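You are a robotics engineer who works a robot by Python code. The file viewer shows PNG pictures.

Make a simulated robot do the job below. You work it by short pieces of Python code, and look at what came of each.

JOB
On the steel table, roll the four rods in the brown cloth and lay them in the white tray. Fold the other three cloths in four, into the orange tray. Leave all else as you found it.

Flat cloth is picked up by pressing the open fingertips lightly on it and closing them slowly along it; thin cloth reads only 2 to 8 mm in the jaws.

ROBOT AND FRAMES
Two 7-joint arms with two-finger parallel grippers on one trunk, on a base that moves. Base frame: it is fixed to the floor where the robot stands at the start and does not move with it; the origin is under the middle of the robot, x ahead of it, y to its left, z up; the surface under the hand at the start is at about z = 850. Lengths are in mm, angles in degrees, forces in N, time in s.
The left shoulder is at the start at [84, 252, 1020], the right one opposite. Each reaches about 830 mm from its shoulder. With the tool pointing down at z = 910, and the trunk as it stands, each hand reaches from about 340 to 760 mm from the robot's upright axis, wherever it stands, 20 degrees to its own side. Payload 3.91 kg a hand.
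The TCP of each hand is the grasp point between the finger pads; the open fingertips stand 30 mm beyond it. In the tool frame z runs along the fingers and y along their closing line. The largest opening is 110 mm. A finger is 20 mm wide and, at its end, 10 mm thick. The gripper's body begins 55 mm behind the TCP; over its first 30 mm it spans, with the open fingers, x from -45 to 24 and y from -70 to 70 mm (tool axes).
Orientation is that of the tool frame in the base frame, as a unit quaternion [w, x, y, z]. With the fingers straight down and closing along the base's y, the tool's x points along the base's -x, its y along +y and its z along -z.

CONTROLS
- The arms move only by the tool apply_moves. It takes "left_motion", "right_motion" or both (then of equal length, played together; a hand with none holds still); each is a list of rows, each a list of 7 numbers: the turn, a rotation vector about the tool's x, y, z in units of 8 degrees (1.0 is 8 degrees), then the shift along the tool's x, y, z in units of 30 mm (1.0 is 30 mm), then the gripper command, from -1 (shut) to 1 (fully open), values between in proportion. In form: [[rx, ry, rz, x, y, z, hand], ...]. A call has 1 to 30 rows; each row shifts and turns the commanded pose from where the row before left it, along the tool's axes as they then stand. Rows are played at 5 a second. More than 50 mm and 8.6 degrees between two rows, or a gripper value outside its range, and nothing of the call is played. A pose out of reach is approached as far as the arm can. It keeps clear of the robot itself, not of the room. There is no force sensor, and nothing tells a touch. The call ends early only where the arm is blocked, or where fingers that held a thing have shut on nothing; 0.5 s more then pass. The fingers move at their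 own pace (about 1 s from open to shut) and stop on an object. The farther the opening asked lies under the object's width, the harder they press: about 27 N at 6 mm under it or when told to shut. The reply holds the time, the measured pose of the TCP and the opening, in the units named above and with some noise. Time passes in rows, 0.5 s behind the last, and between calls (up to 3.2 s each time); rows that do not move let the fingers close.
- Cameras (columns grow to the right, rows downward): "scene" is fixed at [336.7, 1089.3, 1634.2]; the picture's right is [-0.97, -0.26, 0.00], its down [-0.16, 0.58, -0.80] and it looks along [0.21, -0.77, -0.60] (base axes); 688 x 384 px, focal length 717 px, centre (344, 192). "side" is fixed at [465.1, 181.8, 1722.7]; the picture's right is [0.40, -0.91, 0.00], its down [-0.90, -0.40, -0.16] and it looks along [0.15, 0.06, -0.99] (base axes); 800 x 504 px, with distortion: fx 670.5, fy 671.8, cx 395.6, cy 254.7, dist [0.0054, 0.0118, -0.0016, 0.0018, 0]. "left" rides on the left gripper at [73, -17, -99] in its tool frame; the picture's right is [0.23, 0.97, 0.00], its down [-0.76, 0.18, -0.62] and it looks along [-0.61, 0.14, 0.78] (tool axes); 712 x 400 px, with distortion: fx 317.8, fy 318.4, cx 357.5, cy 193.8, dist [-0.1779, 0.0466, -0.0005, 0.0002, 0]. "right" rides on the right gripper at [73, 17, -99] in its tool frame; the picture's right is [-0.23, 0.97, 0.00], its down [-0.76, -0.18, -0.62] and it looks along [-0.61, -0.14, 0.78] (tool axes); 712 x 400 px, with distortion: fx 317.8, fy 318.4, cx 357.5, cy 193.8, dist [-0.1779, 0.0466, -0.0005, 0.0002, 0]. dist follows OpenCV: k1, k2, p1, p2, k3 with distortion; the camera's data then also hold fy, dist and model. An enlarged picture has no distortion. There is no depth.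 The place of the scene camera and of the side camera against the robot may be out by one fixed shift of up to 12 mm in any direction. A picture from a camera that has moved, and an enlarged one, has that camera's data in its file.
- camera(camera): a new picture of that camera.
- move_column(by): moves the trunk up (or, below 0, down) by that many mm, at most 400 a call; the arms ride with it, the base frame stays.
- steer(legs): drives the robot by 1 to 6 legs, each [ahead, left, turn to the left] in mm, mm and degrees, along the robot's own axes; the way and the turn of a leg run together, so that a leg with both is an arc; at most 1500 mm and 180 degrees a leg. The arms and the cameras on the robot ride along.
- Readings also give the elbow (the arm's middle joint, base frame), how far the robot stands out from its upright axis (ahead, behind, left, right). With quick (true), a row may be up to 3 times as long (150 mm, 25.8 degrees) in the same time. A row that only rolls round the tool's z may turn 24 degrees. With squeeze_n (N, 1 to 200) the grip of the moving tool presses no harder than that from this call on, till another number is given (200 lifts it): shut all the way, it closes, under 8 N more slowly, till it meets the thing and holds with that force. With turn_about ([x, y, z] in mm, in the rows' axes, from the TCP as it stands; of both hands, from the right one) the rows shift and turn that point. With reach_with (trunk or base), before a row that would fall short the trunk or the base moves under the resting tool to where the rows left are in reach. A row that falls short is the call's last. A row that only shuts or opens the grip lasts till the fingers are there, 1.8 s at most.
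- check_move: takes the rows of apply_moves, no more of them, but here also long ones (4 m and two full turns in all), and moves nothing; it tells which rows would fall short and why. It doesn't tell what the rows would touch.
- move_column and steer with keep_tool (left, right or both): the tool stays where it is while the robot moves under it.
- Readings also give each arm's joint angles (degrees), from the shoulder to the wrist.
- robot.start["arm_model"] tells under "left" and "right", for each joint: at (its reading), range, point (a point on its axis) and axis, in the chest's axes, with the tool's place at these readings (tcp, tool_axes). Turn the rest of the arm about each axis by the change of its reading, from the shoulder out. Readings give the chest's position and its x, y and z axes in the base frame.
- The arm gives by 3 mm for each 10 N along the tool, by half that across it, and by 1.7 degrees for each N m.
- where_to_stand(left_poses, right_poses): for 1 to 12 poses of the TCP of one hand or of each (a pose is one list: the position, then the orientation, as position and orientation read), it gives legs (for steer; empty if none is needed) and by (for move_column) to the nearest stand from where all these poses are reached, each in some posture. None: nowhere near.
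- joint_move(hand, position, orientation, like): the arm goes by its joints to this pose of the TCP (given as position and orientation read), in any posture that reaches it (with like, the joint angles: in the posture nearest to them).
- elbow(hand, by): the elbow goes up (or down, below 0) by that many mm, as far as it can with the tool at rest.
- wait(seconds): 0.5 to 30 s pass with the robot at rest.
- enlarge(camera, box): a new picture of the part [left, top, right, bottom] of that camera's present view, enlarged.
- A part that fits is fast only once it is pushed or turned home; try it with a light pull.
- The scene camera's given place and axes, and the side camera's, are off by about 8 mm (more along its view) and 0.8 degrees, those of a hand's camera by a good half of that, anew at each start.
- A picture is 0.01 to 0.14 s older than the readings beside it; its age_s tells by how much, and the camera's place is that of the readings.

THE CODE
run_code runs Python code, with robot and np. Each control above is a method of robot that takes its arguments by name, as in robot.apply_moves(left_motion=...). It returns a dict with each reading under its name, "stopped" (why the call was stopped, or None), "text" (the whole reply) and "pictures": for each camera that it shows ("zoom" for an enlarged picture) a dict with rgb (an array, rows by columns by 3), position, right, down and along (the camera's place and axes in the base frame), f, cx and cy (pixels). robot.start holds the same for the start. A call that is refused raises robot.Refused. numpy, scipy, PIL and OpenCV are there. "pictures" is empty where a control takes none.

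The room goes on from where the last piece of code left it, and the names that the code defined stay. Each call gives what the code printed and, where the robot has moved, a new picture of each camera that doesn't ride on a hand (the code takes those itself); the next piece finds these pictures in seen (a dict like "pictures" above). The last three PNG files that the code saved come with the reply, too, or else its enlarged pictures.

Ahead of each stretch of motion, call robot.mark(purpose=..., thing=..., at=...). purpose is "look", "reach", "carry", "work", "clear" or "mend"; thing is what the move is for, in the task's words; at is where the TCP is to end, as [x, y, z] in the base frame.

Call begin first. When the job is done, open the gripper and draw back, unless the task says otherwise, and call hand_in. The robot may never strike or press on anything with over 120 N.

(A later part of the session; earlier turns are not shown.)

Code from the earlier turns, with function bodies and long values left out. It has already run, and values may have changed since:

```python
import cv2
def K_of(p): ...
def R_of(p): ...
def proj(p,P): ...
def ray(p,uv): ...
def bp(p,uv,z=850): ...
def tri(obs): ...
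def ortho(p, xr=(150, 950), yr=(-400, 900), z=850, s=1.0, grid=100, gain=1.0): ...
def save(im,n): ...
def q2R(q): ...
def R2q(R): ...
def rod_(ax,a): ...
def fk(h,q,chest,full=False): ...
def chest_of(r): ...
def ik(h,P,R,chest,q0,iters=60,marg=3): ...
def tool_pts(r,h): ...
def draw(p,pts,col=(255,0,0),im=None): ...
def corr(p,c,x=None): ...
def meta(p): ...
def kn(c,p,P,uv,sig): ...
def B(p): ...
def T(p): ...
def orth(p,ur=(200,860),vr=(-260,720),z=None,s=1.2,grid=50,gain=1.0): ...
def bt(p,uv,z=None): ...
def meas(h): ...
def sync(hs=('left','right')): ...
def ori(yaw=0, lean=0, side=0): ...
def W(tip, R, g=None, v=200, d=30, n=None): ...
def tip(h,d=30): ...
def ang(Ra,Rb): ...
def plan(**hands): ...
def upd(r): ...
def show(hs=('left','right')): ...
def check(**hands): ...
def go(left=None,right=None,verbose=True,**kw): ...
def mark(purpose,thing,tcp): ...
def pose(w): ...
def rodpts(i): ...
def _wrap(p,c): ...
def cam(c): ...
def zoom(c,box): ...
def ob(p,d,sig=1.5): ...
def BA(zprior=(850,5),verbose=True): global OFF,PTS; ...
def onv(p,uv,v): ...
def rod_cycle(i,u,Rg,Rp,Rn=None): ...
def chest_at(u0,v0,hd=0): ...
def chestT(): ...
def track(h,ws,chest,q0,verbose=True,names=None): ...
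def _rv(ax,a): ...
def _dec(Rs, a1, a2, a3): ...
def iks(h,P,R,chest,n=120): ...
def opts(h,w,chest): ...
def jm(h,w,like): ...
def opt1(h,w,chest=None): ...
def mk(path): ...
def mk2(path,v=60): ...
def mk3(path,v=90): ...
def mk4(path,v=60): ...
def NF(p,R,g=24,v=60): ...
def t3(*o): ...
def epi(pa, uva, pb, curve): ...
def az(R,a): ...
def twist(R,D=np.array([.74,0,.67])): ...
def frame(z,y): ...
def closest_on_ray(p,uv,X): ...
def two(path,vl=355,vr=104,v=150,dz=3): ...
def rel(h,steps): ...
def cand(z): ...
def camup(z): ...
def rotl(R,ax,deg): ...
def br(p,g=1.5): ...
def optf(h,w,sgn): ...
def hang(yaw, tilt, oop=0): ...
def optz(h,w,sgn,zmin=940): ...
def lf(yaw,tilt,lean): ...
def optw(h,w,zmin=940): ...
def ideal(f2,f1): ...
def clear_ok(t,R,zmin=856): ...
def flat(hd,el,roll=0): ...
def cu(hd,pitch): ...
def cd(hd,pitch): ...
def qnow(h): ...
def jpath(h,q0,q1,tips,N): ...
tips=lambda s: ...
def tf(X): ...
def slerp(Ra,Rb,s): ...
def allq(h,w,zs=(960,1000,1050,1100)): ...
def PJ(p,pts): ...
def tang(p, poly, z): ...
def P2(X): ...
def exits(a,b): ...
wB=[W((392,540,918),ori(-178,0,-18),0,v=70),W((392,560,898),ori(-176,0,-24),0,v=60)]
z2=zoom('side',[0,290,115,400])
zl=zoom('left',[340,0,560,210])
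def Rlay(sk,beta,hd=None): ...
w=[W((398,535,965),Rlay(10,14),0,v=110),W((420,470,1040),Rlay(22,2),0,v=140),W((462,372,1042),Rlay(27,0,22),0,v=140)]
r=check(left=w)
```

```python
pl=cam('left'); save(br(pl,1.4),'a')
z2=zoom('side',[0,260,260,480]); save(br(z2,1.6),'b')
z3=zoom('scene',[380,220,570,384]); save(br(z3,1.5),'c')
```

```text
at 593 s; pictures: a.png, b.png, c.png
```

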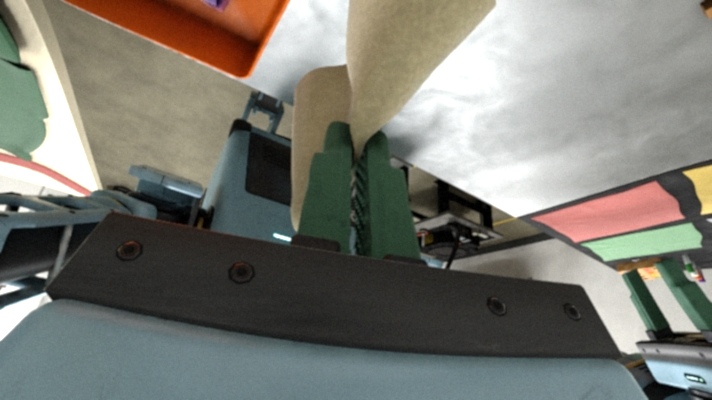

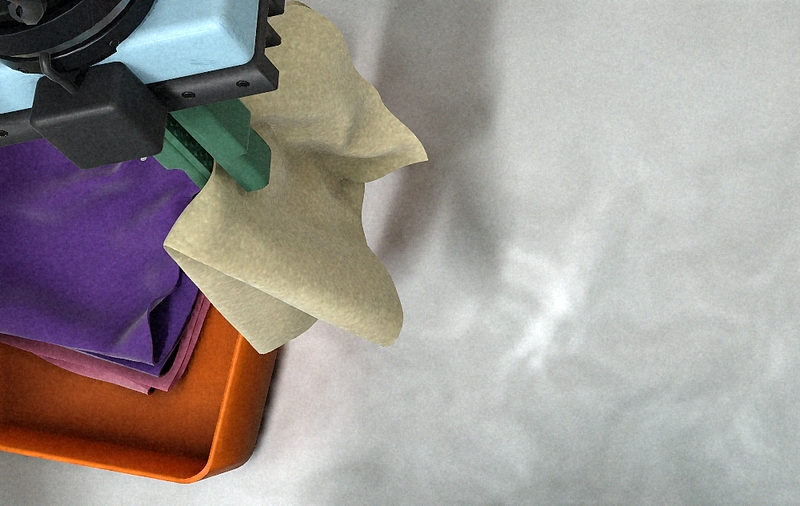

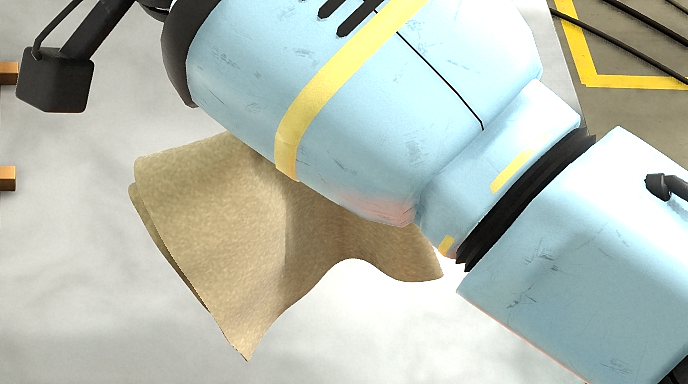

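```python
z2=zoom('side',[50,245,200,430]); z3=zoom('scene',[370,250,540,384])
Rm=meas('left')[1]; tm=tip('left')
out=[tm+Rm@np.array(x) for x in [(-42,0,-24),(92,0,-24),(92,0,110),(-42,0,110)]]
for p,n in((z2,'a'),(z3,'b')):
    im=br(p,1.6); cv2.polylines(im,[np.int32(PJ(p,out))],True,(255,0,0),1); save(im,n)
print(np.round(out))
```

```text
[[ 438.  362. 1083.]
 [ 549.  407. 1022.]
 [ 492.  385.  903.]
 [ 381.  340.  963.]]
at 593 s; pictures: a.png, b.png
```

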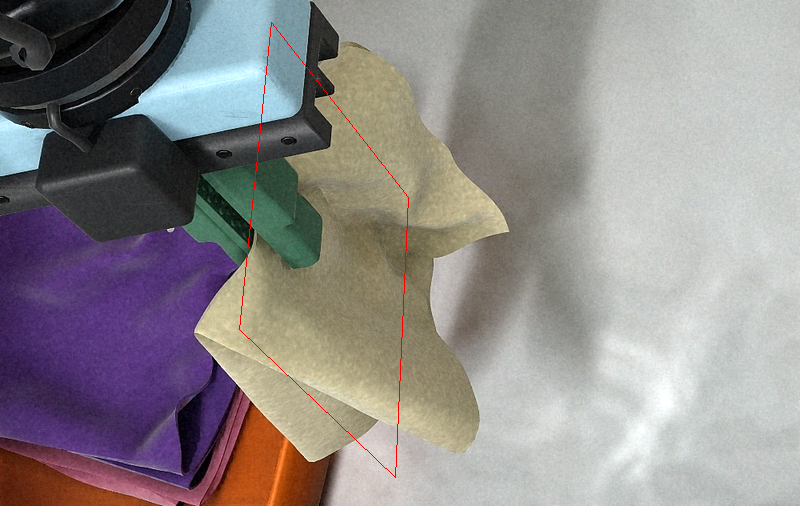

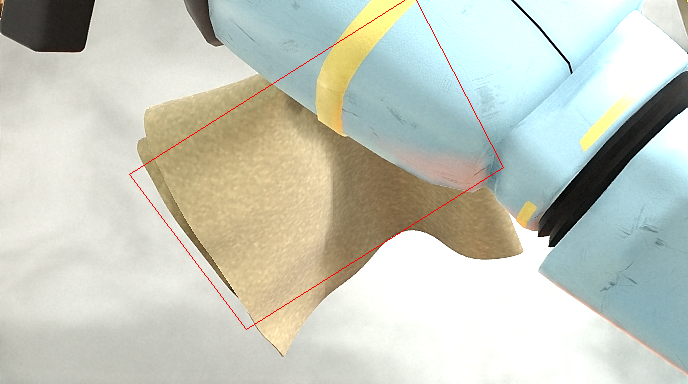

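```python
wA=[W((478,338,1022),Rlay(28,0,25),0,v=110),W((484,342,993),Rlay(28,0,26),0,v=90),W((470,412,984),Rlay(28,3,26),0,v=100),W((443,470,964),Rlay(28,9,26),0,v=80)]
for a in wA: print(optz('left',a,1))
r=check(left=wA)
if 'short' not in r['text']:
    mark('carry','beige cloth',W((392,570,886),ori(-180,0,-27))); go(left=wA)
    pl=cam('left'); save(br(pl,1.4),'a')
    z2=zoom('side',[0,250,200,450]); save(br(z2,1.7),'b')
```

```text
(11, array([ 159,   19, -119,   64,  -29,  104,   65]), array([ 312.,  547., 1192.]))
(14, array([ 156,   21, -118,   66,  -32,  101,   66]), array([ 318.,  556., 1177.]))
(14, array([ 156,   34, -116,   75,  -37,  101,   64]), array([ 293.,  624., 1163.]))
(16, array([ 153,   49, -110,   86,  -43,   99,   62]), array([ 255.,  693., 1128.]))
13 rows: every row is in reach
13 rows, t 595.7
left tip [443.1 470.6 965.5] err [-0.1  0.5  1.6] 0.5 open 4.6 q [142  50 -92  86 -50 106  68] elb [ 265.  698. 1089.]
at 596 s; pictures: scene, side, a.png, b.png
```

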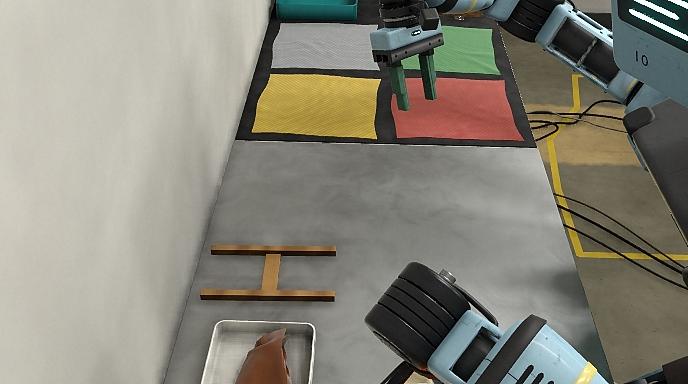

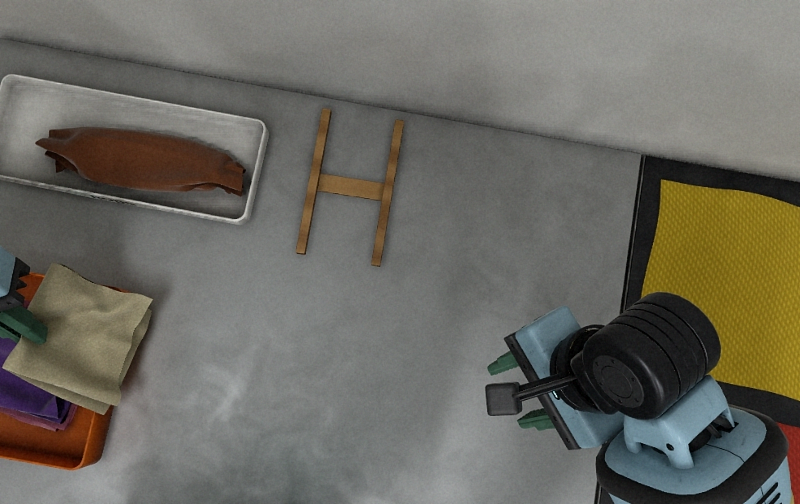

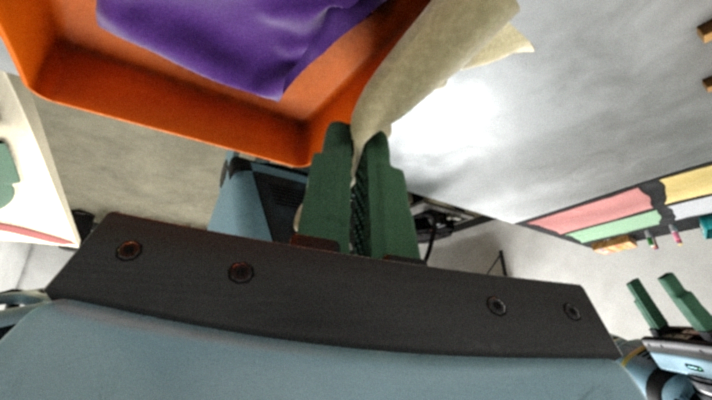

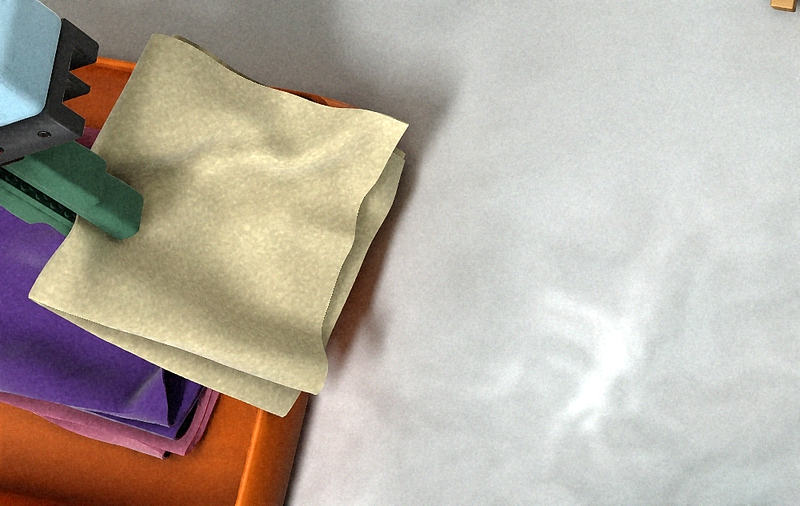

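```python
wB=[W((419,511,938),Rlay(22,15,20),0,v=70),W((401,546,912),Rlay(14,21,13),0,v=70),W((393,564,895),Rlay(6,25,6),0,v=50),W((391,571,887),Rlay(2,27,2),0,v=40)]
for a in wB: print(optz('left',a,1))
r=check(left=wB)
if 'short' not in r['text']:
    go(left=wB)
    pl=cam('left'); save(br(pl,1.4),'a')
    z2=zoom('side',[0,270,170,470]); save(br(z2,1.6),'b')
```

```text
(18, array([ 152,   60, -108,   96,  -50,   96,   54]), array([ 210.,  737., 1101.]))
(22, array([ 148,   72, -103,  104,  -56,   92,   45]), array([ 162.,  769., 1067.]))
(25, array([135,  79, -89, 108, -61,  90,  37]), array([ 129.,  783., 1038.]))
(28, array([128,  82, -83, 110, -62,  87,  31]), array([ 114.,  787., 1029.]))
13 rows: every row is in reach
13 rows, t 599.1
left tip [391.2 571.6 888.8] err [0.2 0.5 1.9] 0.2 open 3.5 q [134  82 -89 110 -61  87  31] elb [ 114.  787. 1034.]
at 599 s; pictures: scene, side, a.png, b.png
```

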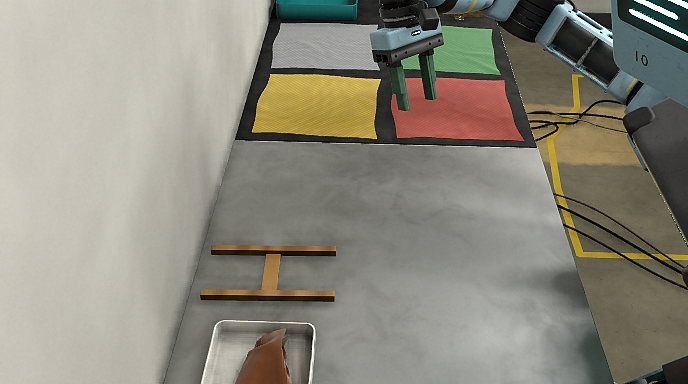

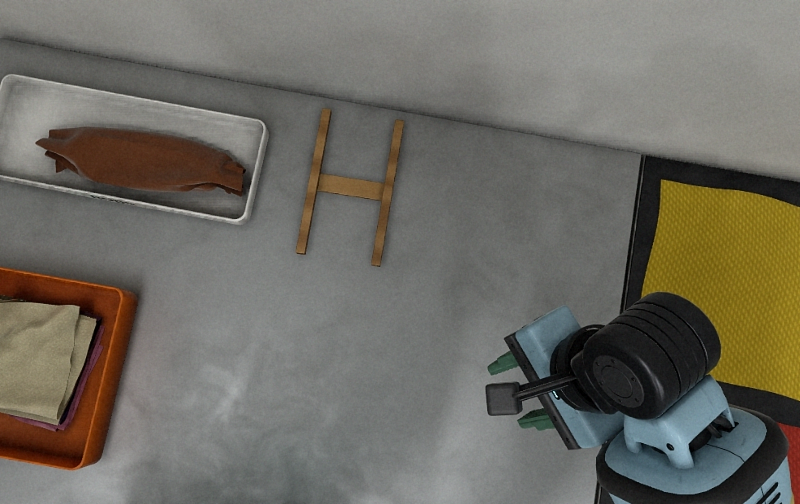

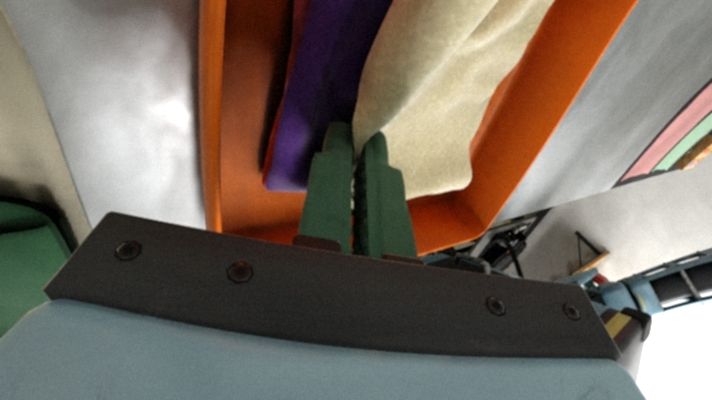

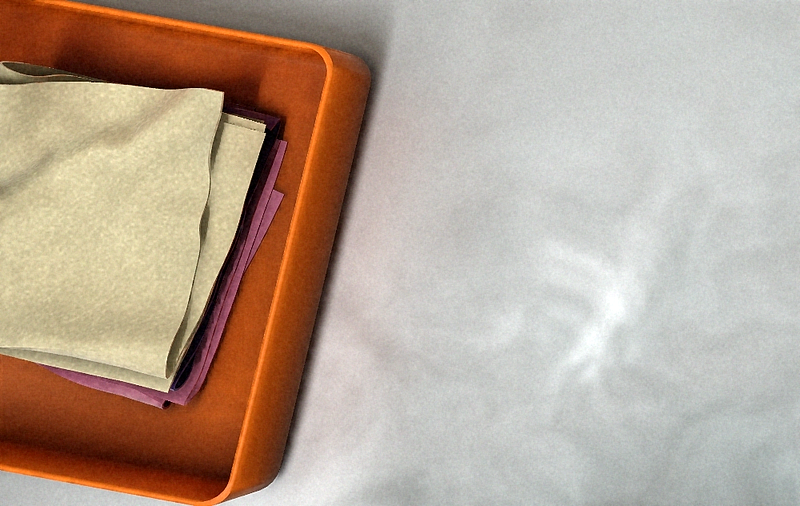

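```python
R=Rlay(0,29,1); t0=np.array([391,574,880.]); t1=t0+7*R[:,1]
w=[W(t0,R,0,v=40),W(t1,R,19,v=60,n=3),W(t1-44*R[:,2]+np.array([0,4,0]),R,19,v=90),W((420,575,1030),ori(-165,0,-12),45,v=200)]
for a in w: print(optz('left',a,1))
r=check(left=w)
if 'short' not in r['text']:
    mark('clear','beige cloth',w[-1]); go(left=w)
    pl=cam('left'); save(br(pl,1.4),'a')
    z2=zoom('side',[0,270,170,470]); save(br(z2,1.6),'b')
    zl=zoom('left',[200,0,540,190]); save(br(zl,1.4),'c')
```

```text
(32, array([138,  84, -95, 110, -60,  83,  28]), array([ 103.,  790., 1033.]))
(30, array([122,  83, -77, 111, -62,  85,  30]), array([ 107.,  789., 1024.]))
(25, array([ 26, 122,   0, 106, -31,  68,   5]), array([  93.,  745., 1190.]))
(8, array([159,  66, -96,  97, -62, 107,  53]), array([ 175.,  753., 1112.]))
12 rows: every row is in reach
12 rows, t 602.0
left tip [ 419.5  575.1 1032.6] err [-0.7 -0.1  2.7] 0.6 open 45.2 q [151  65 -84  97 -64 110  55] elb [ 184.  753. 1098.]
at 602 s; pictures: scene, side, a.png, b.png, c.png
```

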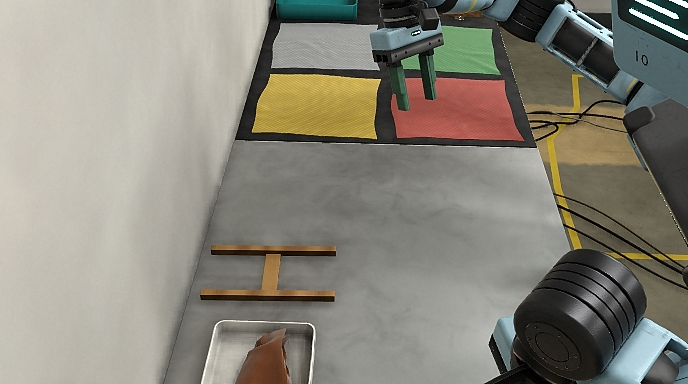

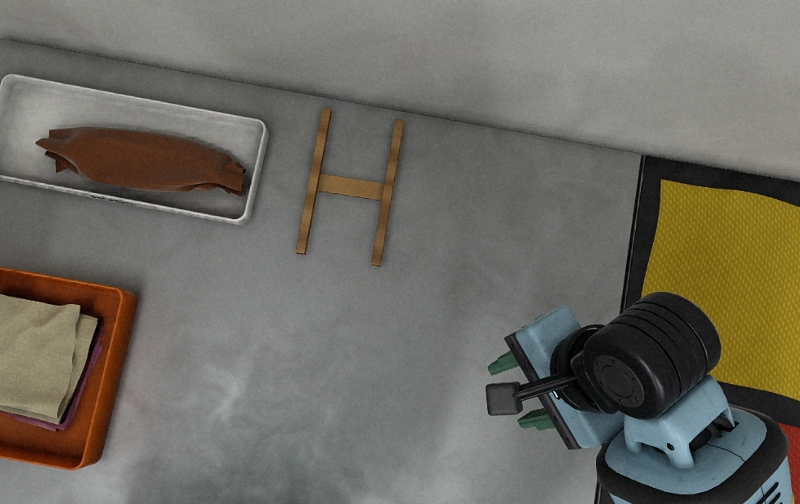

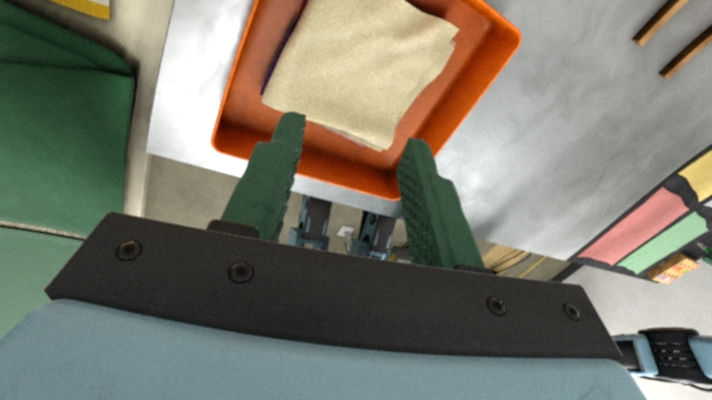

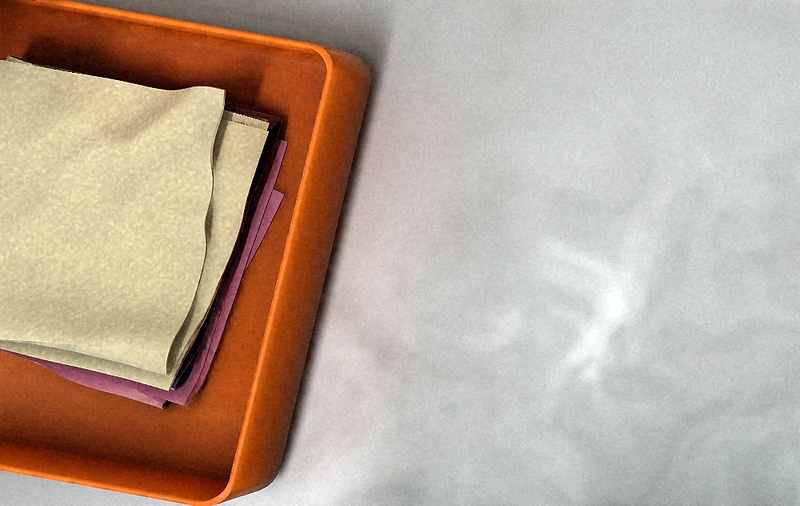

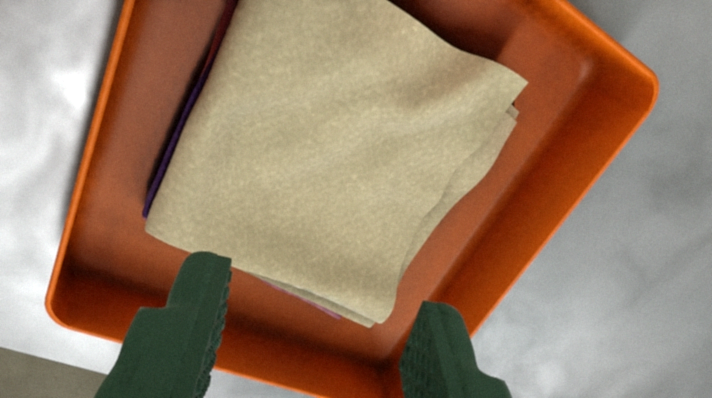

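```python
X1=t3((zl,(527,83)),(z2,(224,89))); X2=t3((zl,(388,321)),(z2,(168,374))); X3=t3((zl,(517,121)),(z2,(268,131)))
print('fold near end',bt(zl,(147,231),880).round())
s0=robot.start['pictures']; ps=cam('side'); pc=cam('scene')
save(np.vstack([br(s0['side'],1.2),br(ps,1.2)]),'a')
save(np.vstack([br(s0['scene'],1.1),br(pc,1.1)]),'b')
save(br(zoom('side',[0,60,280,235]),1.5),'c')
```

```text
[488.3 471.8 881.5] [4.6 4.6]
[353.5 462.3 886.1] [1.7 1.7]
[472.3 453.4 863.5] [3.9 3.9]
fold near end [[348. 600. 880.]]
at 602 s; pictures: a.png, b.png, c.png
```

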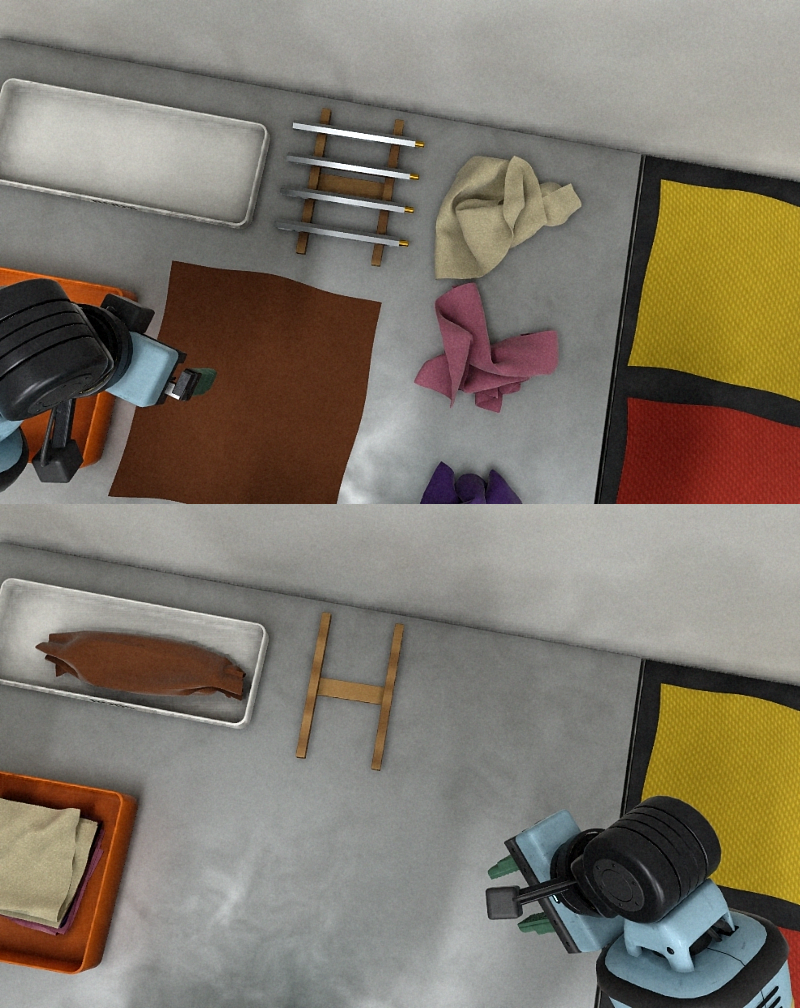

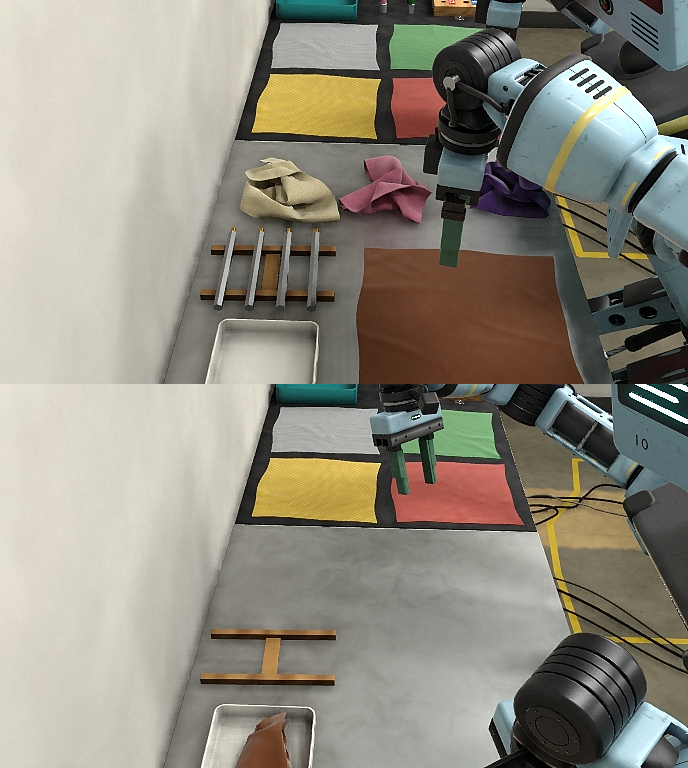

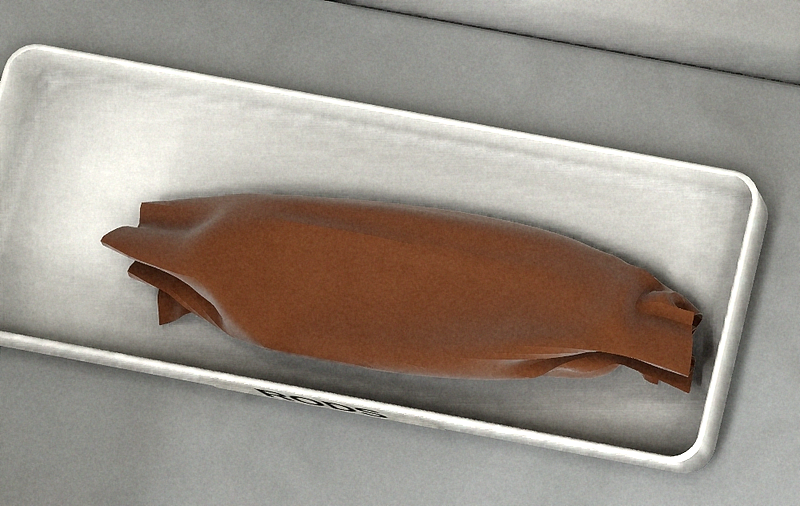

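Request:
hand_in()

```text
Handed in.
```

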